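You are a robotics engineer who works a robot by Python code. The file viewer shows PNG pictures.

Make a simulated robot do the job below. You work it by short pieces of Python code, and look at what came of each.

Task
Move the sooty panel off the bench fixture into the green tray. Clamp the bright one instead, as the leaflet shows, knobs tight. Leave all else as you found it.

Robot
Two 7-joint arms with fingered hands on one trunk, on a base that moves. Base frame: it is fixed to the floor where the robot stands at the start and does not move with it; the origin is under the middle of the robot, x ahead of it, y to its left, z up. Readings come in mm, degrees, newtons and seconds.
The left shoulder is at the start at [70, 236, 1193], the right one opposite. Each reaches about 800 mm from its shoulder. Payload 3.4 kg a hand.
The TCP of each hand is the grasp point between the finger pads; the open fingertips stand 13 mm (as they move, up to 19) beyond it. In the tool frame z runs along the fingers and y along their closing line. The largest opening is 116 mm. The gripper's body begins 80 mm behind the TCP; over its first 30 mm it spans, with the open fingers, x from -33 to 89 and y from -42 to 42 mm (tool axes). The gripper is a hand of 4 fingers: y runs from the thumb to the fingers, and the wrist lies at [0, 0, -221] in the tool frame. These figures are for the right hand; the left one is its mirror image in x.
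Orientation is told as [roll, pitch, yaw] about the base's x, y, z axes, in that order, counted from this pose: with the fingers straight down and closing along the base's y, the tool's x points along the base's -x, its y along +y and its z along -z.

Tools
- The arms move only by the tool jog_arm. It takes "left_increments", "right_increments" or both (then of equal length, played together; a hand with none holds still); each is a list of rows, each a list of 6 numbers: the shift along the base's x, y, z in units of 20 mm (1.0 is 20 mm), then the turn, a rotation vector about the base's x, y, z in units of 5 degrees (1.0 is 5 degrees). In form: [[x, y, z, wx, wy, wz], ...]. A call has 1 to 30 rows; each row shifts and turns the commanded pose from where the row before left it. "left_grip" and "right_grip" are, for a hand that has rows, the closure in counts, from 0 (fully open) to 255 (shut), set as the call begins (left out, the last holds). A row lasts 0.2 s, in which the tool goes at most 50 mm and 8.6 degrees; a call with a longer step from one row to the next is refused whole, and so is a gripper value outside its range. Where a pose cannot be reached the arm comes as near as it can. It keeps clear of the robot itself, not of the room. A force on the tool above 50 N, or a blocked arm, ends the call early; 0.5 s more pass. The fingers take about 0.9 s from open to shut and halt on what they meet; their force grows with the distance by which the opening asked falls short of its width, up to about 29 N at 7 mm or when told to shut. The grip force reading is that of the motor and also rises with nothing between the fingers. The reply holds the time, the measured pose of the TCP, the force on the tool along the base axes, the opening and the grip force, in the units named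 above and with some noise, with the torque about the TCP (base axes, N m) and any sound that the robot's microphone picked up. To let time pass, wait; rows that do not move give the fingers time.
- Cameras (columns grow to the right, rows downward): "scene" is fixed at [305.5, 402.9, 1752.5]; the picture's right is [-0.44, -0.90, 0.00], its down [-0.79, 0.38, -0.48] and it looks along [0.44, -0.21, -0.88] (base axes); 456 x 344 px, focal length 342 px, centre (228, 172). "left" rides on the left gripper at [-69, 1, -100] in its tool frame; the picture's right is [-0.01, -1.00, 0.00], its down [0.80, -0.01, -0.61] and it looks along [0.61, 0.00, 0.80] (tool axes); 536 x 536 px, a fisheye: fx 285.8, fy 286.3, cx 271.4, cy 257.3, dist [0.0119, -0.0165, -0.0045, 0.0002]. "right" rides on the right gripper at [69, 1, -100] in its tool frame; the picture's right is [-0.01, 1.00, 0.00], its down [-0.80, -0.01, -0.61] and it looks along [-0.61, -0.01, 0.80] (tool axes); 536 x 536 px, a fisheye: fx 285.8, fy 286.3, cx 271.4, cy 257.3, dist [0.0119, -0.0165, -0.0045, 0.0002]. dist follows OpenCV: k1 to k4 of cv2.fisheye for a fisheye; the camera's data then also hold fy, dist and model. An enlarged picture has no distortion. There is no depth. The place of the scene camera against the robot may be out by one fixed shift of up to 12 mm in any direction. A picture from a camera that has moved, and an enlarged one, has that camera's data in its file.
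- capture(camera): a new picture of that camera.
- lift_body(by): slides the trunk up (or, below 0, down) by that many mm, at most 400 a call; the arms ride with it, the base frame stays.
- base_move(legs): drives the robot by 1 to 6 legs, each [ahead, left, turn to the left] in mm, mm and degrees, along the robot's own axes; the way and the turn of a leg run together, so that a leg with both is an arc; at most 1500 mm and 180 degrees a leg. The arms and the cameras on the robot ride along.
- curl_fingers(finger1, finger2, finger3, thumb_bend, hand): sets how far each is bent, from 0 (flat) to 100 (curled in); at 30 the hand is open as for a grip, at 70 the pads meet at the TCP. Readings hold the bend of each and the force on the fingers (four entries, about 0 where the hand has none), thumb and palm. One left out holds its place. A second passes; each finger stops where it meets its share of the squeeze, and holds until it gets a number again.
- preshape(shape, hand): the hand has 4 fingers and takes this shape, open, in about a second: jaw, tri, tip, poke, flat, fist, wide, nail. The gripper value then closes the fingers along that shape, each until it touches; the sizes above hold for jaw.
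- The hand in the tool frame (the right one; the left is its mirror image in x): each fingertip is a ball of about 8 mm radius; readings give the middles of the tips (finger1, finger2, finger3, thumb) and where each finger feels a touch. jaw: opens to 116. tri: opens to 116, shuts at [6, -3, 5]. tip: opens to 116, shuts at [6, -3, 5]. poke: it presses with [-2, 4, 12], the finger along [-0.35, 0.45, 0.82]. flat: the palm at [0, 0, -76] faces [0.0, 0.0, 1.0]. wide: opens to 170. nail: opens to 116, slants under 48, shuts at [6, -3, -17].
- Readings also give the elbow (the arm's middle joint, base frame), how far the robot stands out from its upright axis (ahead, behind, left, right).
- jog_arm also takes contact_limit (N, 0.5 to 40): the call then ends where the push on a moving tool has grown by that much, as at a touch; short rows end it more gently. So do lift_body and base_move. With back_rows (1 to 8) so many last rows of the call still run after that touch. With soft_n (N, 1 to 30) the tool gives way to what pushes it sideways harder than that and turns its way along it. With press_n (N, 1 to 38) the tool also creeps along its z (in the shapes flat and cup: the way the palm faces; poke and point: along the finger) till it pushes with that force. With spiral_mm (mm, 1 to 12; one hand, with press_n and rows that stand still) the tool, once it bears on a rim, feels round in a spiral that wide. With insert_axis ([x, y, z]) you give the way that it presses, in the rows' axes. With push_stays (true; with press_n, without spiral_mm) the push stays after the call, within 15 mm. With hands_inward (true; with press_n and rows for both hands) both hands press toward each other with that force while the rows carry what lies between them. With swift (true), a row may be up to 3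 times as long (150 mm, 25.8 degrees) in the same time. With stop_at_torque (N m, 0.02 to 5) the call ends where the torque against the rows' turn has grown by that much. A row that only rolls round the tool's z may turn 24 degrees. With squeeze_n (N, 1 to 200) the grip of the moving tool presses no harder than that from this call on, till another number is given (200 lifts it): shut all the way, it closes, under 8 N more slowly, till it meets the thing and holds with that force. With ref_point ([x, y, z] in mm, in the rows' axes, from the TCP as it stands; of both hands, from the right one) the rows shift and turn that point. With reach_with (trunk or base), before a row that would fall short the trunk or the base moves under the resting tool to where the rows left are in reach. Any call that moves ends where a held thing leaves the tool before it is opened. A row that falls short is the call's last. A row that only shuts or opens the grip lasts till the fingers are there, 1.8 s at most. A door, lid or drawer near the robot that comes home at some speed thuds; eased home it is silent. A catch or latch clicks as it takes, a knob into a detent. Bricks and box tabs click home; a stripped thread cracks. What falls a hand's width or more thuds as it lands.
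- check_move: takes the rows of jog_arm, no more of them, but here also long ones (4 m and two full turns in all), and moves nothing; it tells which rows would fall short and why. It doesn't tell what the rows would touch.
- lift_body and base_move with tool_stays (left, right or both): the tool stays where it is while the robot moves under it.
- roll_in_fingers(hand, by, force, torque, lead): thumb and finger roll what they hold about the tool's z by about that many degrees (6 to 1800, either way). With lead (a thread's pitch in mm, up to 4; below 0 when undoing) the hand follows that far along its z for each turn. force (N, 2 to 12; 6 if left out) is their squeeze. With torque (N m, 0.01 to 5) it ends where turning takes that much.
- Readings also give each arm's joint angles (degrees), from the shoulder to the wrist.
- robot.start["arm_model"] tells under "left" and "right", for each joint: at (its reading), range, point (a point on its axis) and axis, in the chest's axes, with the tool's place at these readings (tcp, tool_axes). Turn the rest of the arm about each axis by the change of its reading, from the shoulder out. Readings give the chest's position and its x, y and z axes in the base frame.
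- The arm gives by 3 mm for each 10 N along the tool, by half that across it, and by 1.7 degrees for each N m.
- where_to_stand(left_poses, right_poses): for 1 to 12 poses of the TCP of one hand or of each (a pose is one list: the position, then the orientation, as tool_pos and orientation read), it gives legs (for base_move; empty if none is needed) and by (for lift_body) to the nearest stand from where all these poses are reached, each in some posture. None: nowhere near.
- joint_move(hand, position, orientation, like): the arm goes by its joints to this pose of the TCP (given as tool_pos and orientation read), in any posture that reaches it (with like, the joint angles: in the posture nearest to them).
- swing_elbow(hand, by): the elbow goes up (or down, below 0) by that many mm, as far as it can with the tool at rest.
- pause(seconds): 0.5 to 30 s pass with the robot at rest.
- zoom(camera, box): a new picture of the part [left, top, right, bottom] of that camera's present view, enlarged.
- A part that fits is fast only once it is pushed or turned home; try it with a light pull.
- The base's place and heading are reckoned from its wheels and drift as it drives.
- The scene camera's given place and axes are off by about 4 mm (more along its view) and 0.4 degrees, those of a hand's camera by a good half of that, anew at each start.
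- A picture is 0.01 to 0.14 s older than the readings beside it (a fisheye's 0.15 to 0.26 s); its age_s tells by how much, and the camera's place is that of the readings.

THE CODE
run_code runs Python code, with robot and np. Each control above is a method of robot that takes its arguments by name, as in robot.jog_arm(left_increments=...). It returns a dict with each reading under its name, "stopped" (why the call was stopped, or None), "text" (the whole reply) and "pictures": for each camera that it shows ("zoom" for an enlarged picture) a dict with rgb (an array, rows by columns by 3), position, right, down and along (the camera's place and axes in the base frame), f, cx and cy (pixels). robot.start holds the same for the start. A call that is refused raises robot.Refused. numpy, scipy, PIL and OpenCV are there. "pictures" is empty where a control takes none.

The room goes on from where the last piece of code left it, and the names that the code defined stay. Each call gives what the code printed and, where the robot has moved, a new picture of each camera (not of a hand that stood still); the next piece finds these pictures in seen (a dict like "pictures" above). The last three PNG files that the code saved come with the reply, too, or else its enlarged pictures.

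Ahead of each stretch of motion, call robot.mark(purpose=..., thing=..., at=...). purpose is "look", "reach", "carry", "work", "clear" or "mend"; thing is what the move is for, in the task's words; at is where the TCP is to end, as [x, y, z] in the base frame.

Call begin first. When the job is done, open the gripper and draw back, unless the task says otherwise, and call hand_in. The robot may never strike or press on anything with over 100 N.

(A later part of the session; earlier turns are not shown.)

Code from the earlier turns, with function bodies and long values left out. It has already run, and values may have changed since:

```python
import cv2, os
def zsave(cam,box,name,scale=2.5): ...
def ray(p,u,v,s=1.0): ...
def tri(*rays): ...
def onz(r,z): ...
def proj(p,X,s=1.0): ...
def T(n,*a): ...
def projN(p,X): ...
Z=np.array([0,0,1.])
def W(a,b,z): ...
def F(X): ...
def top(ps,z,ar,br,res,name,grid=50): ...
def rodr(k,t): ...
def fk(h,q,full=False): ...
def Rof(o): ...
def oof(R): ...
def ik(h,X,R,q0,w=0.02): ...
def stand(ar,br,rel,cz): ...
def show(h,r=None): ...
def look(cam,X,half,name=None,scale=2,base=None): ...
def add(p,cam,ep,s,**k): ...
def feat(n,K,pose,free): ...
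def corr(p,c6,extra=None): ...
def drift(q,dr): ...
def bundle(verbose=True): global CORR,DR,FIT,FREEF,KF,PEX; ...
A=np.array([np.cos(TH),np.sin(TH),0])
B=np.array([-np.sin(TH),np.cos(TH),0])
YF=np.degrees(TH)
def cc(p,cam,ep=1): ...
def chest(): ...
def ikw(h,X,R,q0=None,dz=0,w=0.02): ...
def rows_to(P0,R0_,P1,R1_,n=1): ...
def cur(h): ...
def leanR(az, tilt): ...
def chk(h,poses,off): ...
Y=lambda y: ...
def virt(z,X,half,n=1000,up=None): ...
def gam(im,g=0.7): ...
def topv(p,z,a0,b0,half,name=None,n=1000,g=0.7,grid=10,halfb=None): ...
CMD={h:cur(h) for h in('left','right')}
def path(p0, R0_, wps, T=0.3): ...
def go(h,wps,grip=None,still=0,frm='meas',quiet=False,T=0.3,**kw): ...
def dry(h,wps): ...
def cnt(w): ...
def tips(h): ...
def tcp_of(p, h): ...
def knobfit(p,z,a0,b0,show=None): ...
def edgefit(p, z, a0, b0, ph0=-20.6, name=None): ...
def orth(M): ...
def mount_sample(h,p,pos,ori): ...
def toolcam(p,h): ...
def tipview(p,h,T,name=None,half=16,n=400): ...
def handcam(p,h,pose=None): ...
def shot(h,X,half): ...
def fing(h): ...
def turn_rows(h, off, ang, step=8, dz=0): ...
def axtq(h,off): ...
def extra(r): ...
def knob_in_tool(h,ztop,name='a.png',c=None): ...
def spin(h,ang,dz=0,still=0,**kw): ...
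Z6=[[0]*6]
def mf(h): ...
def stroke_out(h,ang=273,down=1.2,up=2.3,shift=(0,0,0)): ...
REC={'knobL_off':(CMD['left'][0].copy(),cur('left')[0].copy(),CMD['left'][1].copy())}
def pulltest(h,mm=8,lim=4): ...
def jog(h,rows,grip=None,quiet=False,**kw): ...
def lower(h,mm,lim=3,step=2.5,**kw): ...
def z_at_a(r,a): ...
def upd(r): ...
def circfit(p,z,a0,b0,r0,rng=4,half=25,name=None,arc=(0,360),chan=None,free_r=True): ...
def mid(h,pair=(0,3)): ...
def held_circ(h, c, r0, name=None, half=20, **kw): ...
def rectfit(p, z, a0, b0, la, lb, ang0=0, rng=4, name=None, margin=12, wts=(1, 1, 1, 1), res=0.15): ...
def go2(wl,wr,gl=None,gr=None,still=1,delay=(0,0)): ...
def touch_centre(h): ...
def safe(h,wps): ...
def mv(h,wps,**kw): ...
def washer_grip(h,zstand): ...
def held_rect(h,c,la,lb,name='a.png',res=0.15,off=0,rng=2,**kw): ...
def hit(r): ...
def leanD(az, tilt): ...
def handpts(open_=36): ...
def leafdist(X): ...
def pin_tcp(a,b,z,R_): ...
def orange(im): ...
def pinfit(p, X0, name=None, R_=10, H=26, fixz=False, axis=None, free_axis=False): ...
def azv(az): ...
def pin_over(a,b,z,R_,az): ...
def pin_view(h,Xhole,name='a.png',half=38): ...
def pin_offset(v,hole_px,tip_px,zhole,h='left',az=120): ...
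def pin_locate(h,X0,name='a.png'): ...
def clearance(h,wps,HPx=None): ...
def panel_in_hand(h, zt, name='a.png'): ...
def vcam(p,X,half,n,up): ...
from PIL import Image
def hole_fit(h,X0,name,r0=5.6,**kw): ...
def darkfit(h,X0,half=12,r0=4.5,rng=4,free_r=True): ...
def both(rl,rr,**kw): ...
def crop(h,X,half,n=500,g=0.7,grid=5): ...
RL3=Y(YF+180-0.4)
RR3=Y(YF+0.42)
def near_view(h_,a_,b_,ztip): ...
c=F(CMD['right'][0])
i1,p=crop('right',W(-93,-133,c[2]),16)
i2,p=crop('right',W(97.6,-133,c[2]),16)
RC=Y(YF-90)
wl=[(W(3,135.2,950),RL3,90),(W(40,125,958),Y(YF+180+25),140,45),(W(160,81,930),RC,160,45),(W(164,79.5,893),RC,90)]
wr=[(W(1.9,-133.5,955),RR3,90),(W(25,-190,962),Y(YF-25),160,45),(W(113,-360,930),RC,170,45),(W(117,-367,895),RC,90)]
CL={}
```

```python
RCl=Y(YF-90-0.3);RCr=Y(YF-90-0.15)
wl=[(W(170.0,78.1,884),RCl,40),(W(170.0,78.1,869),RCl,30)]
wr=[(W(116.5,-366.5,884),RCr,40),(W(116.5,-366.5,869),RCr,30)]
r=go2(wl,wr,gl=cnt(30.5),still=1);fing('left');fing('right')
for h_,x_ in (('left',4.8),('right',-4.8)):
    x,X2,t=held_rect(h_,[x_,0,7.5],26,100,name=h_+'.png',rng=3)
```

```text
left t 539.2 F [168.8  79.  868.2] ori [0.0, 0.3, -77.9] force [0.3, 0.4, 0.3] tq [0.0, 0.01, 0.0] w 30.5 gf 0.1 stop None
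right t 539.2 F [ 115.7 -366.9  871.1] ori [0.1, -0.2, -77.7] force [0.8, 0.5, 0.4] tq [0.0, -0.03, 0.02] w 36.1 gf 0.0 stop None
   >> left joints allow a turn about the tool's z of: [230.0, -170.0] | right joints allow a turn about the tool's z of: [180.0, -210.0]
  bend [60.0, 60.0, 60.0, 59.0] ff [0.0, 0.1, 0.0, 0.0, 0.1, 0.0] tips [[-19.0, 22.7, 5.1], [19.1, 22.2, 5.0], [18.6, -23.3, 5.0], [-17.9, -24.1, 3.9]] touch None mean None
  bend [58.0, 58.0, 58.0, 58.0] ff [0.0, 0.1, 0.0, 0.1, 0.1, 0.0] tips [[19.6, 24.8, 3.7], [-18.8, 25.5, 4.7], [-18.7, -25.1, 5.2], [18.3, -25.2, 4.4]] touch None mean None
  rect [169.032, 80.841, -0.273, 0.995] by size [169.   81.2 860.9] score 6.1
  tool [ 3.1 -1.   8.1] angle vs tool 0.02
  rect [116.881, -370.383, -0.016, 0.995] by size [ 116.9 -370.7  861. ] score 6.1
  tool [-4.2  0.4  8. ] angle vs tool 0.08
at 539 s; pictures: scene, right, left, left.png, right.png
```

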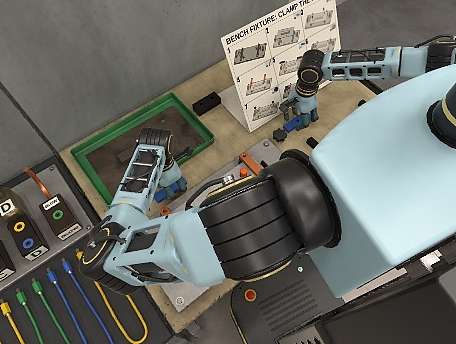

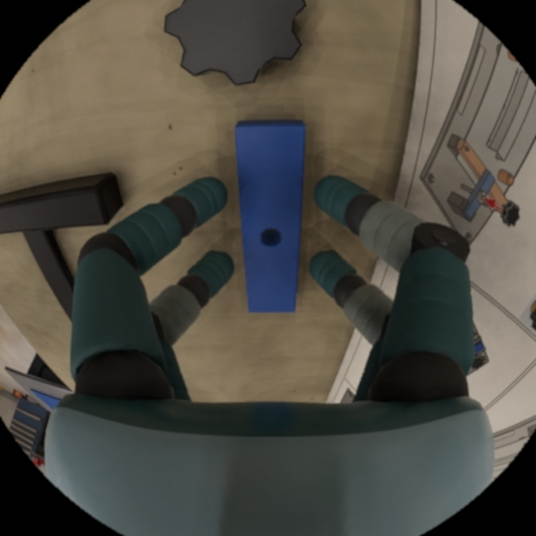

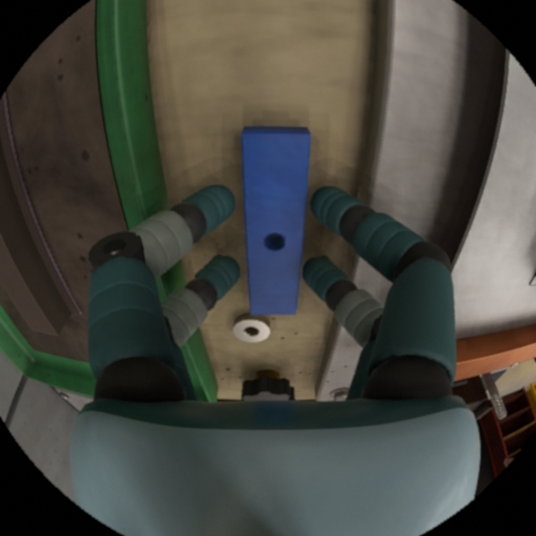

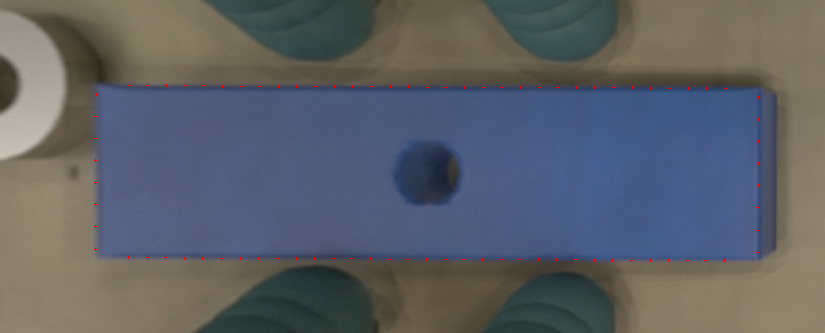

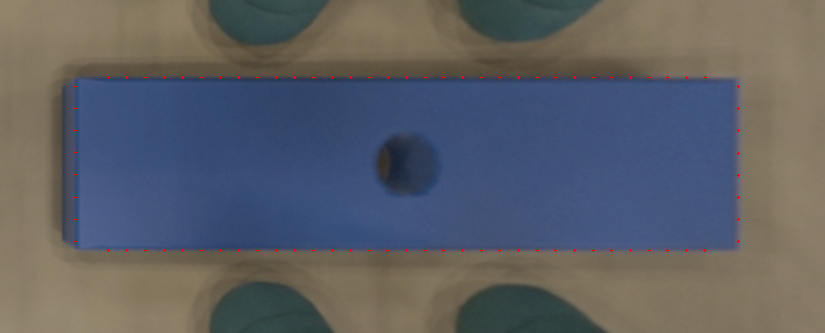

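```python
both([[*((-0.5*A-1.5*B-3.5*Z)/20),0,0,0]],[[*((0.4*A+0.6*B-3.5*Z)/20),0,0,0]])
for h_ in ('left','right'):
    r=lower(h_,6,lim=2,step=1.0);fing(h_)
for h_,x_ in (('left',4.8),('right',-4.8)):
    x,X2,t=held_rect(h_,[x_,0,2],26,100,name=h_+'.png',rng=3)
```

```text
left t 539.8 F [168.4  77.6 864.9] ori [-0.1, 0.3, -77.9] force [-0.8, -0.1, 0.1] tq [-0.02, -0.02, -0.03] w 30.5 gf 0.0 stop None
right t 539.8 F [ 117.  -365.3  866.7] ori [0.1, -0.2, -77.7] force [-0.6, -0.2, 0.2] tq [0.02, 0.02, 0.0] w 36.1 gf 0.1 stop None
left t 541.0 F [167.7  78.  863.5] ori [0.0, 0.3, -77.9] force [-0.9, -0.9, -0.3] tq [0.0, -0.03, 0.01] w 30.5 gf 0.1 stop stopped in row 4 (left hand): the force on the tool changed by as much as was asked; the commanded pose now lies on the row's line, as far along as the tool got
   >> stopped in row 4 (left hand): the force on the tool changed by as much as was asked; the commanded pose now lies on the row's line, as far along as th
  bend [60.0, 60.0, 60.0, 59.0] ff [0.1, 0.0, 0.0, 0.0, 0.0, 0.0] tips [[-19.0, 22.7, 5.1], [19.1, 22.2, 5.0], [18.6, -23.3, 5.0], [-17.9, -24.1, 3.9]] touch None mean None
right t 542.6 F [ 116.8 -365.4  864. ] ori [0.1, -0.2, -77.7] force [0.3, -0.3, 0.2] tq [0.01, 0.05, -0.01] w 34.1 gf 0.1 stop stopped in row 5 (right hand): the force on the tool changed by as much as was asked; the commanded pose now lies on the row's line, as far along as the tool got
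   >> stopped in row 5 (right hand): the force on the tool changed by as much as was asked; the commanded pose now lies on the row's line, as far along as t
  bend [58.0, 58.0, 58.0, 59.0] ff [0.1, 0.0, 0.1, 0.0, 0.8, 0.0] tips [[19.6, 24.8, 3.7], [-18.8, 25.5, 4.7], [-19.3, -25.2, 4.3], [17.5, -24.0, 5.8]] touch [None, None, None, [24.0, -26.5, 13.9]] mean None
  rect [169.315, 81.76, -0.3, 0.99] by size [169.3  82.5 860.5] score 6.0
  tool [ 5.9 -0.2  3. ] angle vs tool -0.0
  rect [116.554, -373.17, -0.052, 1.008] by size [ 116.6 -372.6  862.8] score 6.4
  tool [-6.7 -0.3  1.3] angle vs tool 0.04
at 543 s; pictures: scene, right, left, left.png, right.png
```

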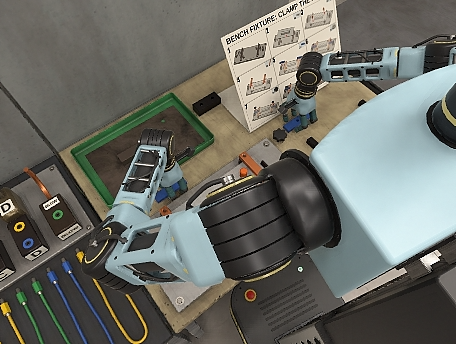

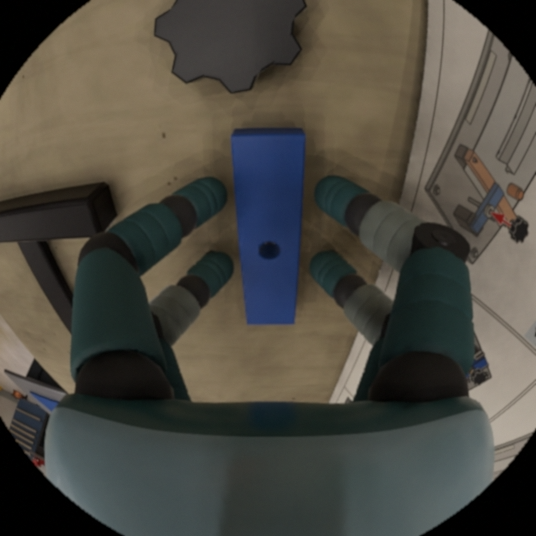

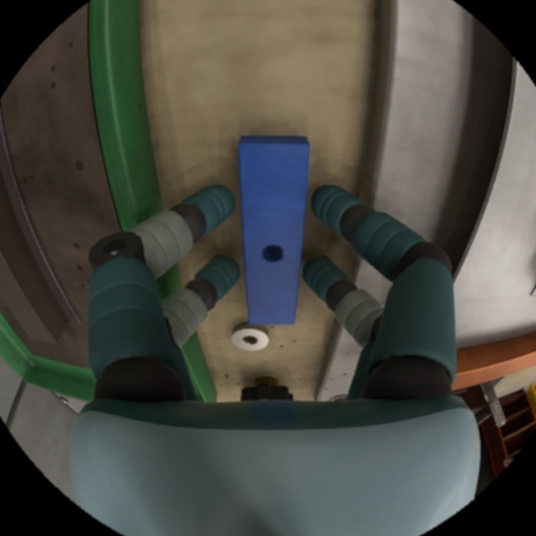

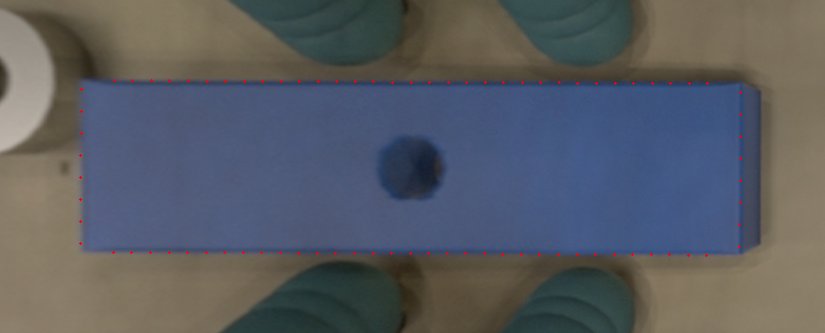

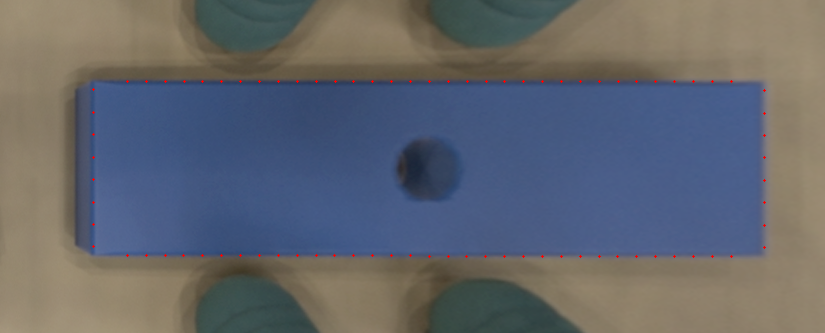

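```python
r=both([[*((0.7*B-0.4*Z)/20),0,0,0]]+Z6*9,[[*((-1.2*B+0.2*Z)/20),0,0,0]]+Z6*9,left_grip=255,right_grip=255,squeeze_n=18)
fing('left');fing('right')
for h_,x_ in (('left',5),('right',-5)):
    x,X2,t=held_rect(h_,[x_,0,2],26,100,name=h_+'.png',rng=3)
```

```text
left t 544.7 F [167.2  77.8 863.5] ori [0.0, 0.3, -77.9] force [1.0, -0.1, 1.0] tq [0.03, 0.02, 0.02] w 22.8 gf 17.8 stop None
right t 544.7 F [ 117.1 -367.7  863.2] ori [0.1, -0.2, -77.7] force [-1.4, -0.2, 0.6] tq [-0.01, -0.03, -0.01] w 23.4 gf 17.9 stop None
  bend [63.0, 63.0, 63.0, 62.0] ff [16.5, 17.0, 16.4, 0.0, 15.7, 0.0] tips [[-19.1, 18.1, 3.1], [18.8, 17.9, 3.7], [19.1, -17.8, 4.5], [-18.8, -18.2, 3.6]] touch [[-19.1, 13.0, 4.5], [18.0, 12.9, 5.0], [19.9, -12.7, 4.8], [-19.3, -13.0, 4.4]] mean [0.64, -0.09, 0.42]
  bend [63.0, 63.0, 63.0, 62.0] ff [16.3, 16.1, 16.5, 0.0, 16.4, 0.0] tips [[18.9, 17.8, 4.5], [-19.3, 18.0, 3.4], [-19.2, -18.2, 3.9], [18.0, -17.2, 4.0]] touch [[19.6, 12.5, 4.9], [-18.7, 12.6, 4.2], [-19.1, -13.2, 4.2], [17.5, -13.6, 4.3]] mean [-0.35, 0.09, 0.33]
  rect [169.822, 82.897, -0.081, 0.993] by size [169.8  83.4 860.5] score 5.5
  tool [6.1 0.3 2.7] angle vs tool 0.21
  rect [117.569, -372.662, -0.399, 1.013] by size [ 117.6 -371.7  863.5] score 5.3
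  tool [-4.6  0.7  0.7] angle vs tool -0.3
at 545 s; pictures: scene, right, left, left.png, right.png
```

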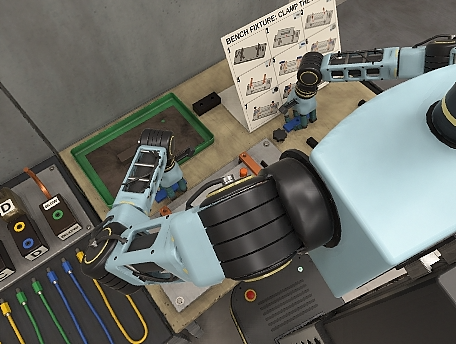

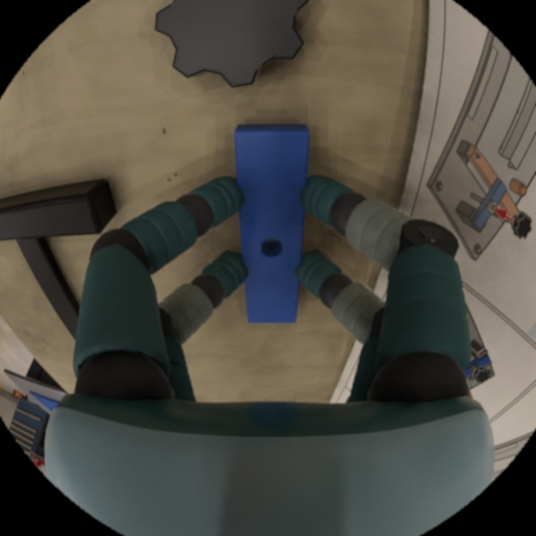

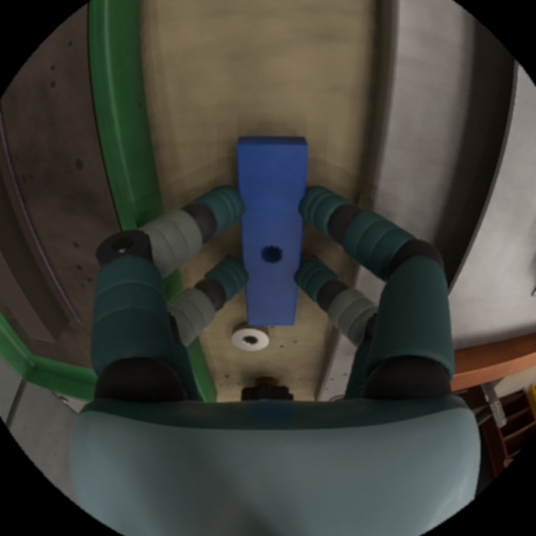

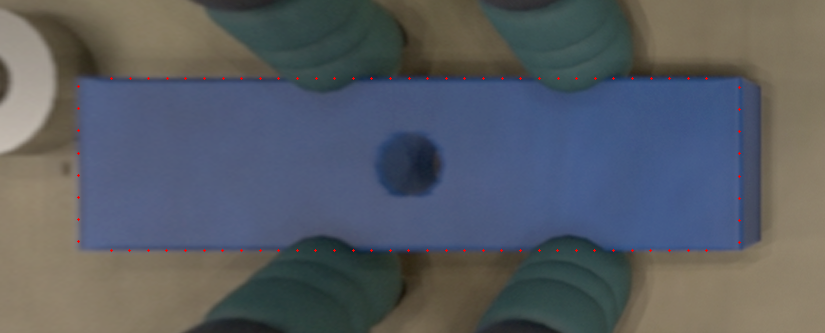

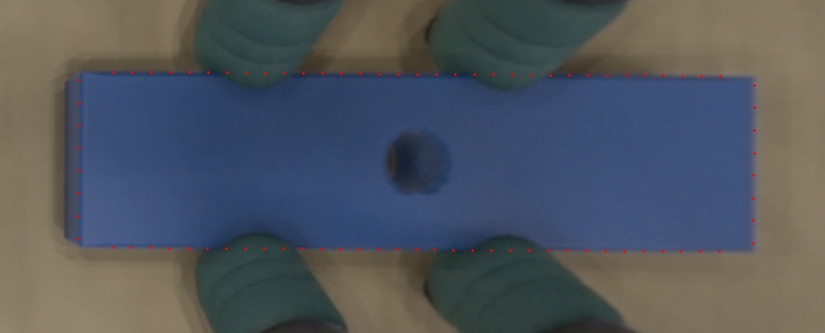

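```python
pl=F(CMD['left'][0]);pr=F(CMD['right'][0])
RCl=Y(YF-90-0.2);RCr=Y(YF-90+0.3)
wl=[(W(pl[0],pl[1],880),None,35),(W(pl[0]-6,pl[1]+4,945),RCl,110),(W(110,130,962),RCl,150),(W(45,170,960),RCl,150),(W(26,171,956),RCl,60)]
wr=[(W(pr[0],pr[1],880),None,35),(W(pr[0]-8,pr[1]+8,950),RCr,110),(W(90,-300,964),RCr,160),(W(45,-172,962),RCr,160),(W(25,-170,956),RCr,60)]
safe('left',wl);safe('right',wr);print(clearance('left',wl),clearance('right',wr))
robot.mark(purpose='carry',thing='blue clamps',at=[float(x) for x in W(3,171,921)])
r=go2(wl,wr,still=3);fing('left');fing('right')
HOLD={}
for h_,x_,s in (('left',6,1),('right',-5,-1)):
    x,X2,t=held_rect(h_,[x_,0,2],26,100,name=None,rng=3);HOLD[h_]=t
    im,p=crop(h_,W(3,s*176,936),40,n=900);Image.fromarray(im).save(h_+'.png')
```

```text
(np.float64(212.5), array([169.5,  77.3, 865.5]), array([ -73.,   10., -100.,   22.])) (np.float64(14.0), array([ 116.9, -367.1,  866.5]), array([19. , 31.8, -6.2,  9. ]))
left t 548.8 F [ 24.8 172.3 957.9] ori [-0.1, 0.2, -77.9] force [0.5, -0.1, -2.4] tq [-0.02, 0.0, -0.01] w 22.8 gf 17.9 stop None
right t 548.8 F [  24.5 -170.5  954.5] ori [0.1, -0.1, -77.2] force [0.1, 0.1, -2.7] tq [0.03, 0.0, 0.0] w 23.6 gf 18.3 stop None
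   >> left joints allow a turn about the tool's z of: [230.0, -100.0] | right joints allow a turn about the tool's z of: [140.0, -260.0]
  bend [63.0, 63.0, 63.0, 62.0] ff [15.7, 15.7, 15.8, 0.0, 15.7, 0.0] tips [[-19.1, 18.1, 3.1], [18.8, 17.9, 3.7], [19.1, -17.8, 4.5], [-18.8, -18.2, 3.6]] touch [[-19.3, 13.4, 4.3], [18.8, 12.9, 3.7], [19.3, -12.6, 4.6], [-18.6, -12.7, 3.7]] mean [0.14, 0.25, -2.21]
  bend [63.0, 63.0, 63.0, 62.0] ff [16.0, 15.8, 15.6, 0.0, 16.2, 0.1] tips [[18.9, 17.8, 4.5], [-19.3, 18.0, 3.4], [-19.2, -18.2, 3.9], [18.0, -17.2, 4.0]] touch [[18.4, 13.0, 4.7], [-18.7, 13.0, 4.3], [-19.6, -13.2, 3.9], [18.2, -13.1, 4.5]] mean [-0.23, 0.06, -2.39]
  rect [26.421, 176.328, 0.083, 0.989] by size [ 26.4 177.1 952.9] score 6.2
  tool [6.1 0.4 3.1] angle vs tool 0.38
  rect [25.788, -175.761, 0.05, 1.01] by size [  25.8 -175.1  955. ] score 5.8
  tool [-5.1  0.7  1. ] angle vs tool -0.35
at 549 s; pictures: scene, right, left, left.png, right.png
```

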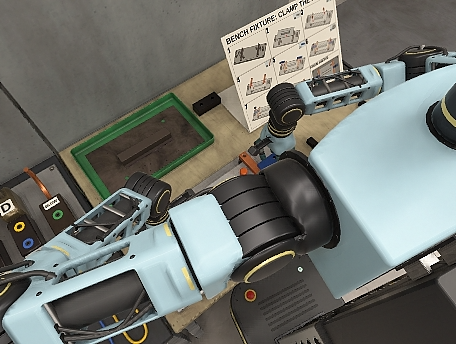

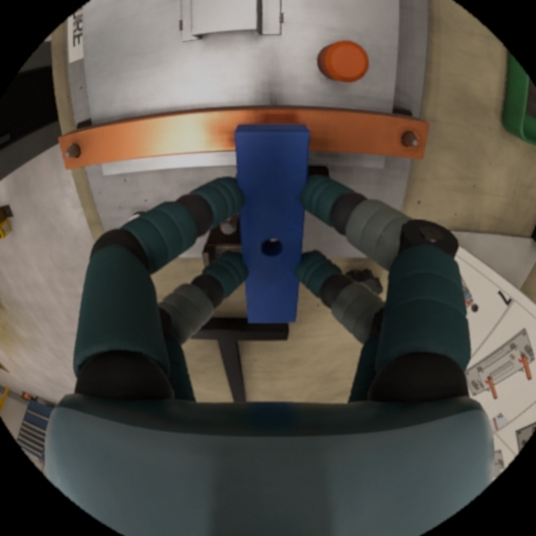

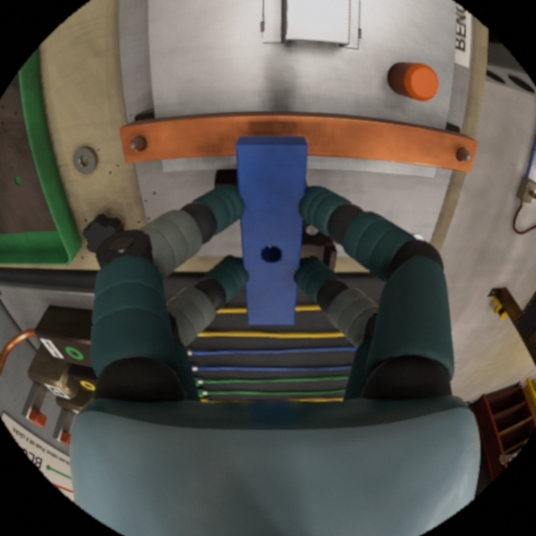

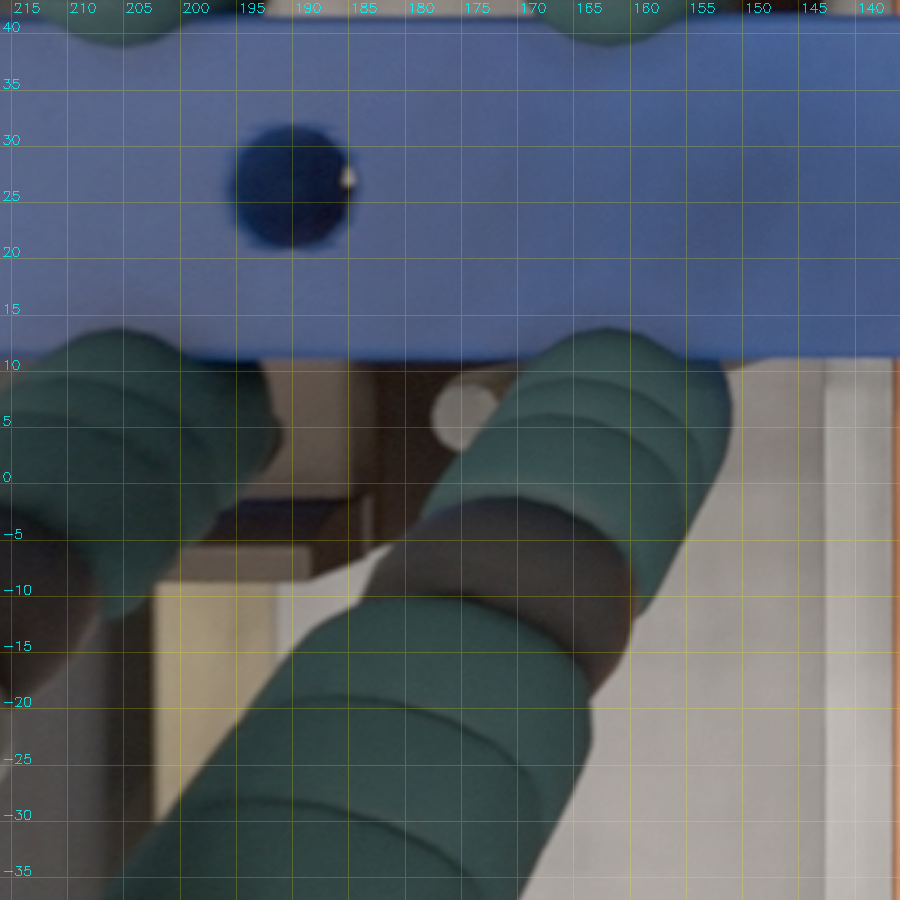

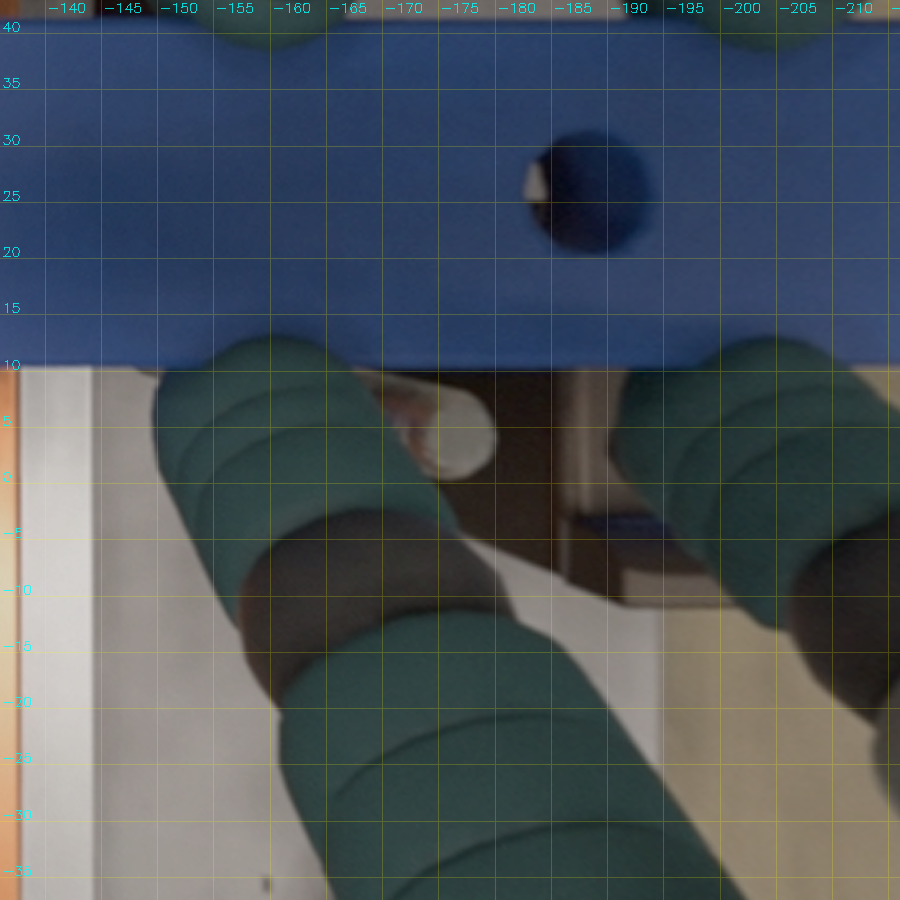

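```python
def dowels(h,s,guess=None,name=None,z0=917):
    # returns the middle between the two dowel tips (CMD frame), its height and the bar's angle
    out=[];ims=[];P=None
    for k,a_ in enumerate((-95.3,95.3)):
        g=(a_+3,s*134.8) if guess is None else guess[k]
        p=shot(h,W(g[0],g[1],z0),16);P=p['position']
        x,vis=circfit(p,z0,g[0],g[1],1.4,rng=5 if guess is None else 2.5,half=12,free_r=False);out.append(W(x[0],x[1],z0));ims.append(cv2.resize(vis,(450,450)))
    k=190.6/np.linalg.norm(out[1]-out[0]);pts=[P+(o-P)*k for o in out];m=(pts[0]+pts[1])/2;d=pts[1]-pts[0]
    print(h,'tips',F(out[0]),F(out[1]),'mid',F(m),'ang',round(np.degrees(np.arctan2(d@B,d@A)),2))
    return m,np.hstack(ims),P
mL,iL,PL=dowels('left',1);mR,iR,PR=dowels('right',-1)
Image.fromarray(np.vstack([iL,iR])).save('a.png')
```

```text
left tips [-87.2 133.5 917. ] [ 99.4 133.4 917. ] mid [  5.7 134.2 914. ] ang -0.04
right tips [ -92.4 -134.2  917. ] [ 100.4 -134.2  917. ] mid [   4.2 -133.9  918.6] ang 0.01
at 549 s; pictures: a.png
```

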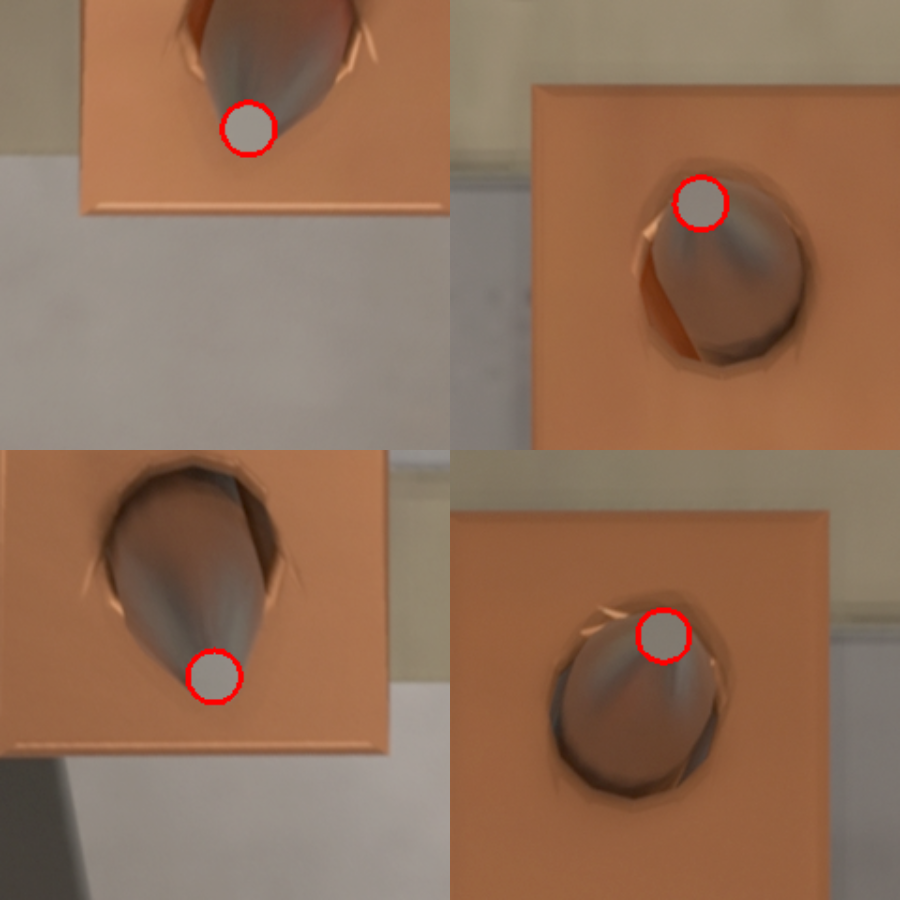

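```python
wl=[(W(26-20.9,171-0.9,951.5),RCl,40)]
wr=[(W(25-21.5,-170-0.9,954),RCr,40)]
r=go2(wl,wr,still=2)
mL2,iL,PL=dowels('left',1,guess=[(-88,133.5),(99,133.4)]);mR2,iR,PR=dowels('right',-1,guess=[(-92.4,-134.2),(100.4,-134.2)])
Image.fromarray(np.vstack([iL,iR])).save('a.png')
print(F(mL2)-F(mL),F(mR2)-F(mR))
```

```text
left t 550.9 F [  2.1 170.  951.8] ori [0.0, 0.2, -77.9] force [-0.1, 0.4, -2.2] tq [-0.03, 0.0, -0.01] w 22.8 gf 17.5 stop None
right t 550.9 F [   3.  -170.5  954.8] ori [0.0, -0.1, -77.2] force [-1.2, -0.1, -2.5] tq [0.0, -0.03, -0.01] w 23.7 gf 17.7 stop None
   >> left joints allow a turn about the tool's z of: [240.0, -100.0] | right joints allow a turn about the tool's z of: [150.0, -260.0]
left tips [-87.8 133.6 917. ] [100.7 133.6 917. ] mid [  6.5 134.  915.5] ang -0.01
right tips [ -90.9 -134.3  917. ] [  98.8 -134.3  917. ] mid [   3.9 -134.5  916.4] ang 0.0
[ 0.8 -0.2  1.5] [-0.3 -0.6 -2.2]
at 551 s; pictures: scene, right, left, a.png
```

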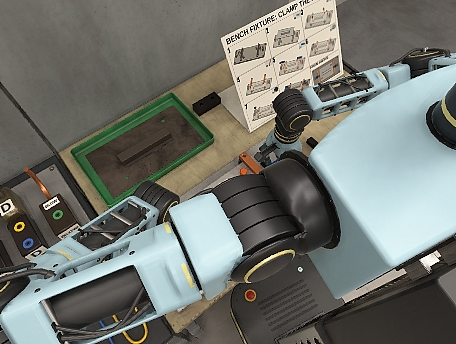

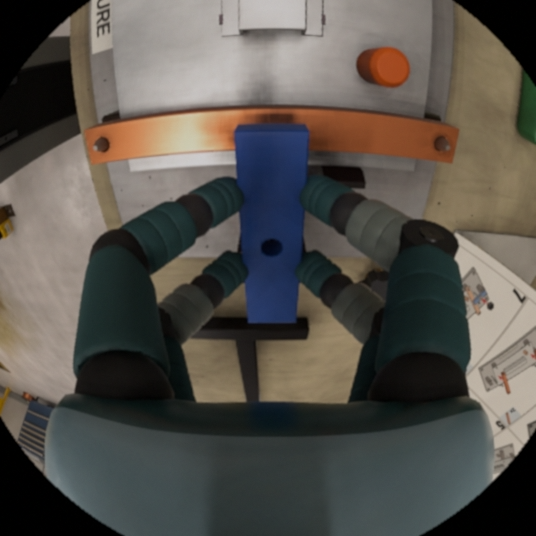

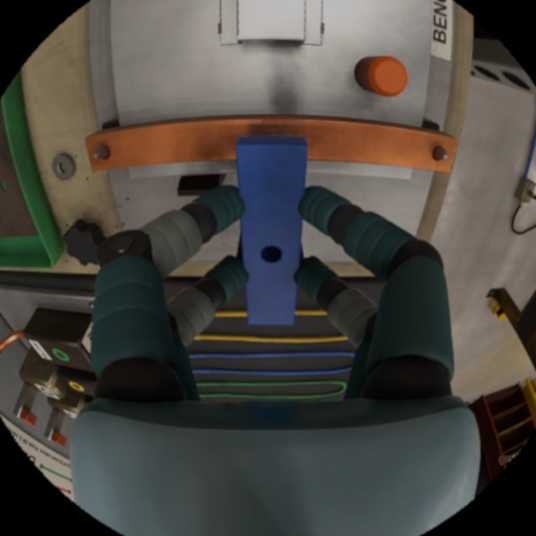

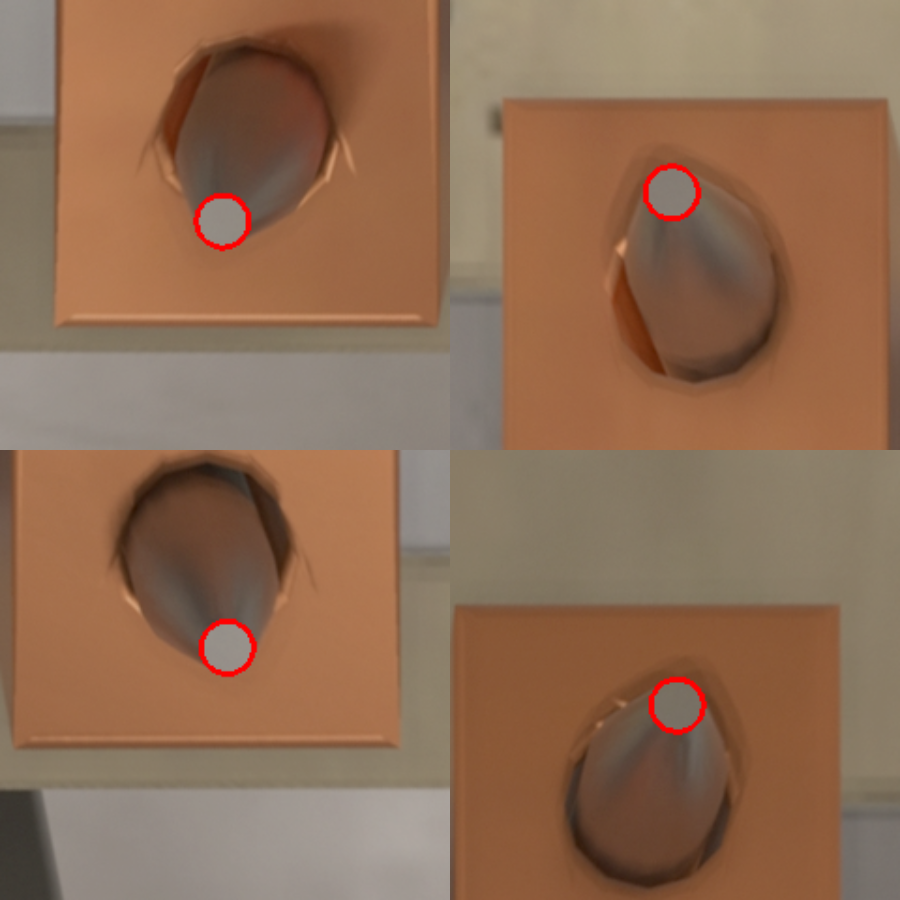

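```python
robot.mark(purpose='work',thing='left blue clamp',at=[float(x) for x in W(5.9,169.9,921)])
jog('left',[[*((0.8*A-0.2*B-0.8*Z)/20),0,0,0]],quiet=True)
r=lower('left',34,lim=4,step=2.0);fing('left');print(F(CMD['left'][0]))
c=F(CMD['left'][0]);im,p=crop('left',W(6,176,c[2]-3),60,n=900,grid=0);Image.fromarray(im).save('a.png')
```

```text
left t 552.9 F [  3.4 170.8 946.7] ori [-0.1, 0.3, -77.9] force [0.9, 2.2, -2.4] tq [-0.03, 0.03, -0.01] w 22.8 gf 17.8 stop stopped in row 5 (left hand): the force on the tool changed by as much as was asked; the commanded pose now lies on the row's line, as far along as the tool got
   >> stopped in row 5 (left hand): the force on the tool changed by as much as was asked; the commanded pose now lies on the row's line, as far along as th
  bend [63.0, 63.0, 63.0, 62.0] ff [15.7, 16.1, 15.9, 0.1, 15.7, 0.1] tips [[-19.1, 18.1, 3.1], [18.8, 17.9, 3.7], [19.1, -17.8, 4.5], [-18.8, -18.2, 3.6]] touch [[-19.2, 12.9, 3.6], [19.1, 13.0, 3.6], [18.1, -13.3, 3.5], [-18.7, -12.4, 4.2]] mean None
[  5.9 169.9 946.7]
at 553 s; pictures: scene, left, a.png
```

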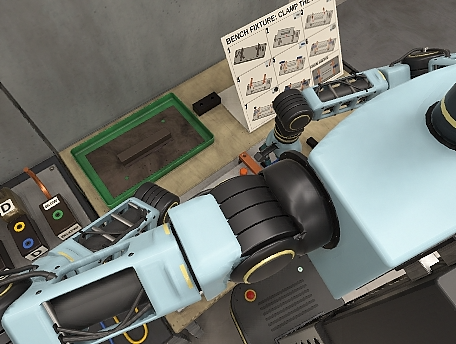

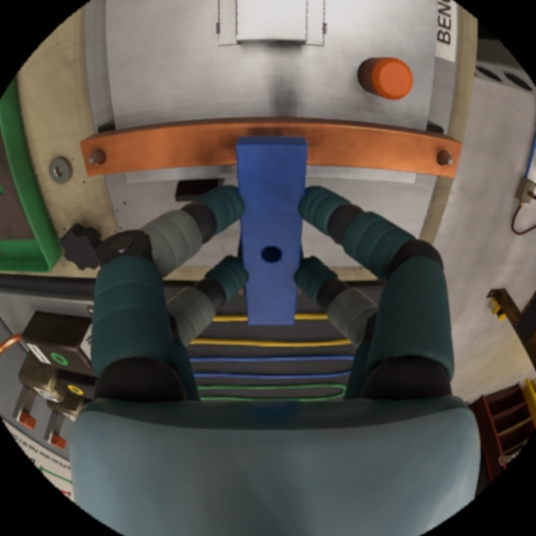

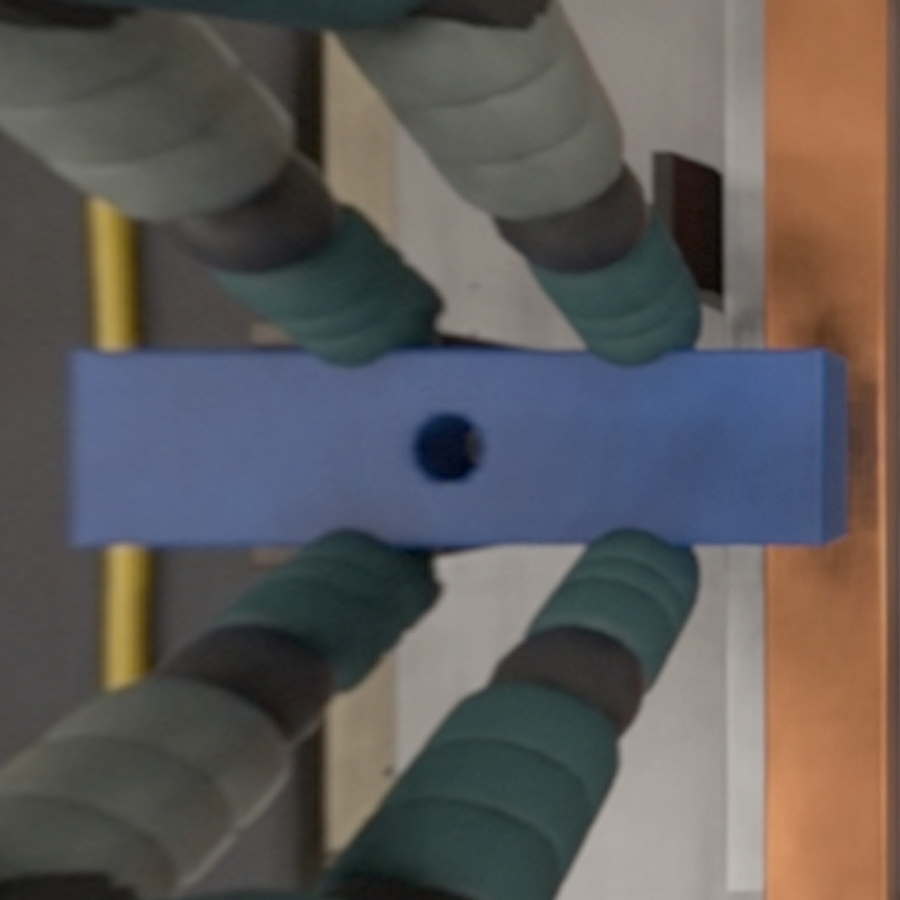

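```python
mL3,iL,PL=dowels('left',1,guess=[(-88,133.5),(100,133.4)])
x,X2,t=held_rect('left',[6,0,2.5],26,100,name=None,rng=2)
r=jog('left',Z6*3);print(mf('left')@A,mf('left')@B,mf('left')[2])
```

```text
left tips [-87.8 134.4 917. ] [101.9 134.4 917. ] mid [  7.  134.6 916.3] ang -0.01
  rect [6.268, 175.755, 0.139, 0.996] by size [  6.3 176.  943.8] score 6.2
  tool [6.1 0.3 2.9] angle vs tool 0.43
left t 553.6 F [  3.3 170.8 947.1] ori [0.0, 0.2, -77.9] force [1.2, 2.1, -3.2] tq [0.01, -0.01, -0.04] w 22.9 gf 17.8 stop None
0.8146093713707427 2.308963311114961 -2.93
at 554 s; pictures: scene, 785_zoom.png, 787_zoom.png, 789_zoom.png
```

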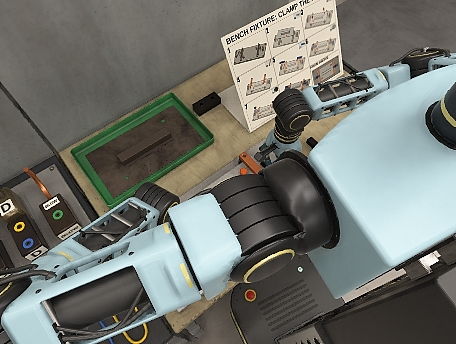

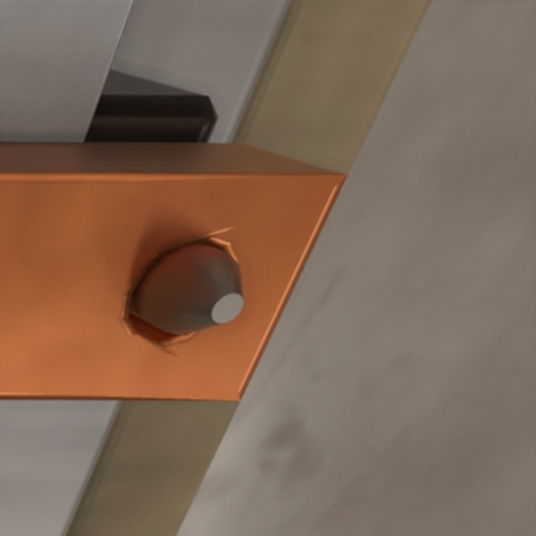

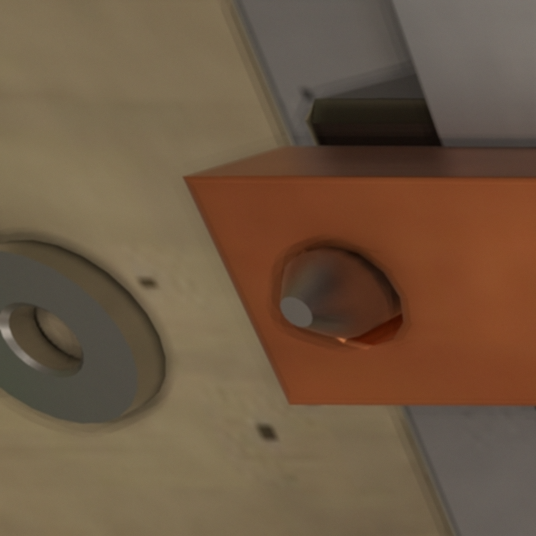

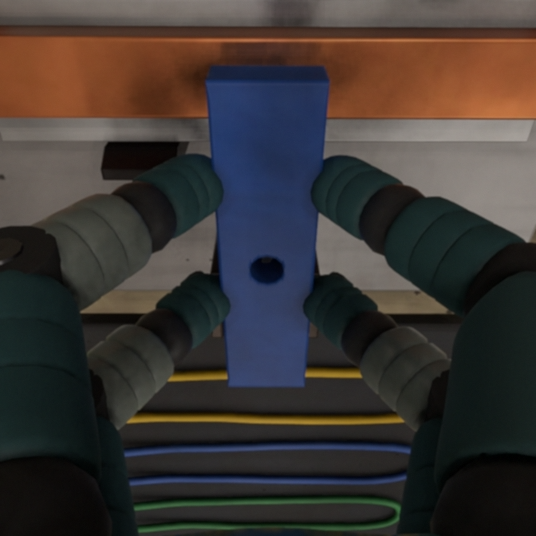

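```python
jog('left',[[*((0.45*A+0.8*B)/20),0,0,0]],quiet=True)
r=lower('left',29,lim=5,step=2.0);fing('left');print(F(CMD['left'][0]))
c=F(CMD['left'][0]);im,p=crop('left',W(6,176,c[2]-3),60,n=900,grid=0);Image.fromarray(im).save('a.png')
```

```text
left t 557.8 F [  5.  171.1 922. ] ori [-0.1, 0.3, -77.9] force [-0.4, 0.9, -1.5] tq [0.02, 0.05, 0.03] w 22.9 gf 17.8 stop stopped in row 15 (left hand): the force on the tool changed by as much as was asked; the commanded pose now lies on the row's line, as far along as the tool got
   >> stopped in row 15 (left hand): the force on the tool changed by as much as was asked; the commanded pose now lies on the row's line, as far along as t
  bend [63.0, 63.0, 63.0, 62.0] ff [15.9, 17.2, 17.5, 0.0, 16.0, 0.0] tips [[-19.1, 18.1, 3.1], [18.8, 17.9, 3.7], [19.1, -17.8, 4.5], [-18.8, -18.2, 3.6]] touch [[-18.6, 12.7, 3.4], [20.0, 12.3, 3.9], [18.7, -13.0, 4.2], [-19.3, -12.7, 4.3]] mean None
[  6.4 170.7 922. ]
at 558 s; pictures: scene, left, a.png
```

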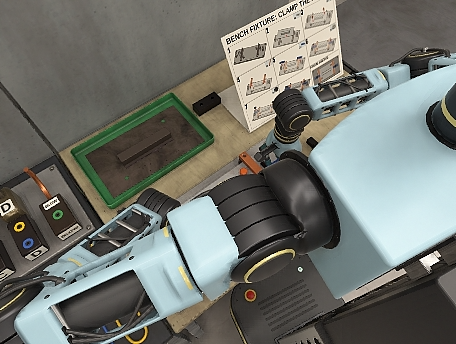

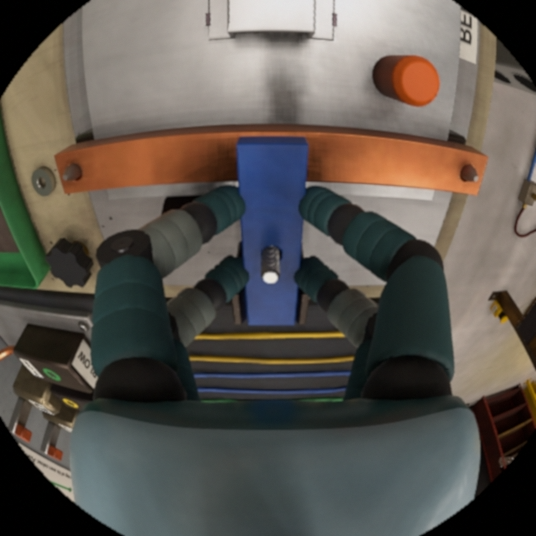

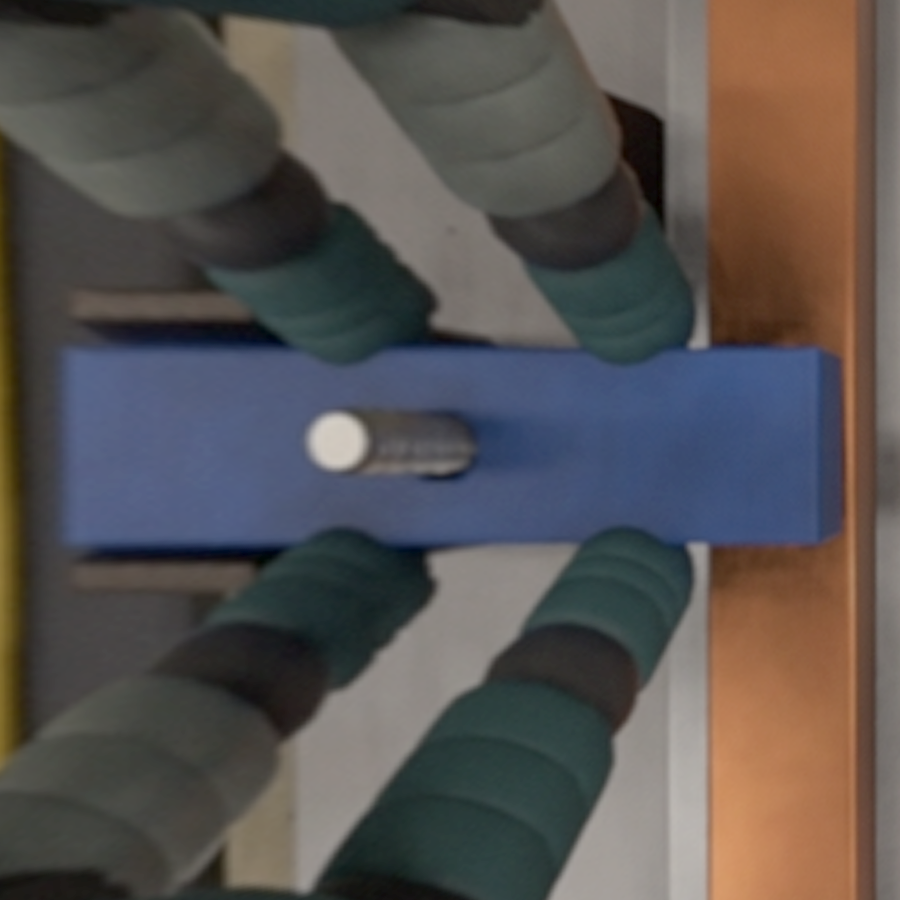

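```python
REC['clampL_in']=CMD['left']
robot.mark(purpose='work',thing='right blue clamp',at=[float(x) for x in W(3.2,-171.8,921)])
jog('right',[[*((-0.3*A-0.9*B-1.2*Z)/20),0,0,0]],quiet=True)
r=lower('right',37,lim=5,step=2.0);fing('right');print(F(CMD['right'][0]))
c=F(CMD['right'][0]);im,p=crop('right',W(4,-176,c[2]-1),60,n=900,grid=0);Image.fromarray(im).save('a.png')
```

```text
right t 563.0 F [   2.1 -172.4  921.2] ori [0.0, -0.2, -77.2] force [0.0, 0.0, -0.9] tq [-0.06, -0.01, -0.03] w 24.1 gf 18.1 stop stopped in row 19 (right hand): the force on the tool changed by as much as was asked; the commanded pose now lies on the row's line, as far along as the tool got
   >> stopped in row 19 (right hand): the force on the tool changed by as much as was asked; the commanded pose now lies on the row's line, as far along as 
  bend [64.0, 63.0, 63.0, 62.0] ff [17.1, 15.7, 17.0, 0.0, 16.2, 0.0] tips [[18.9, 17.8, 4.5], [-19.3, 18.0, 3.4], [-19.2, -18.2, 3.9], [18.0, -17.2, 4.0]] touch [[18.5, 13.0, 3.6], [-19.5, 12.9, 2.9], [-18.8, -12.6, 4.2], [18.0, -12.9, 4.1]] mean None
[   3.2 -171.8  921.2]
at 563 s; pictures: scene, right, a.png
```

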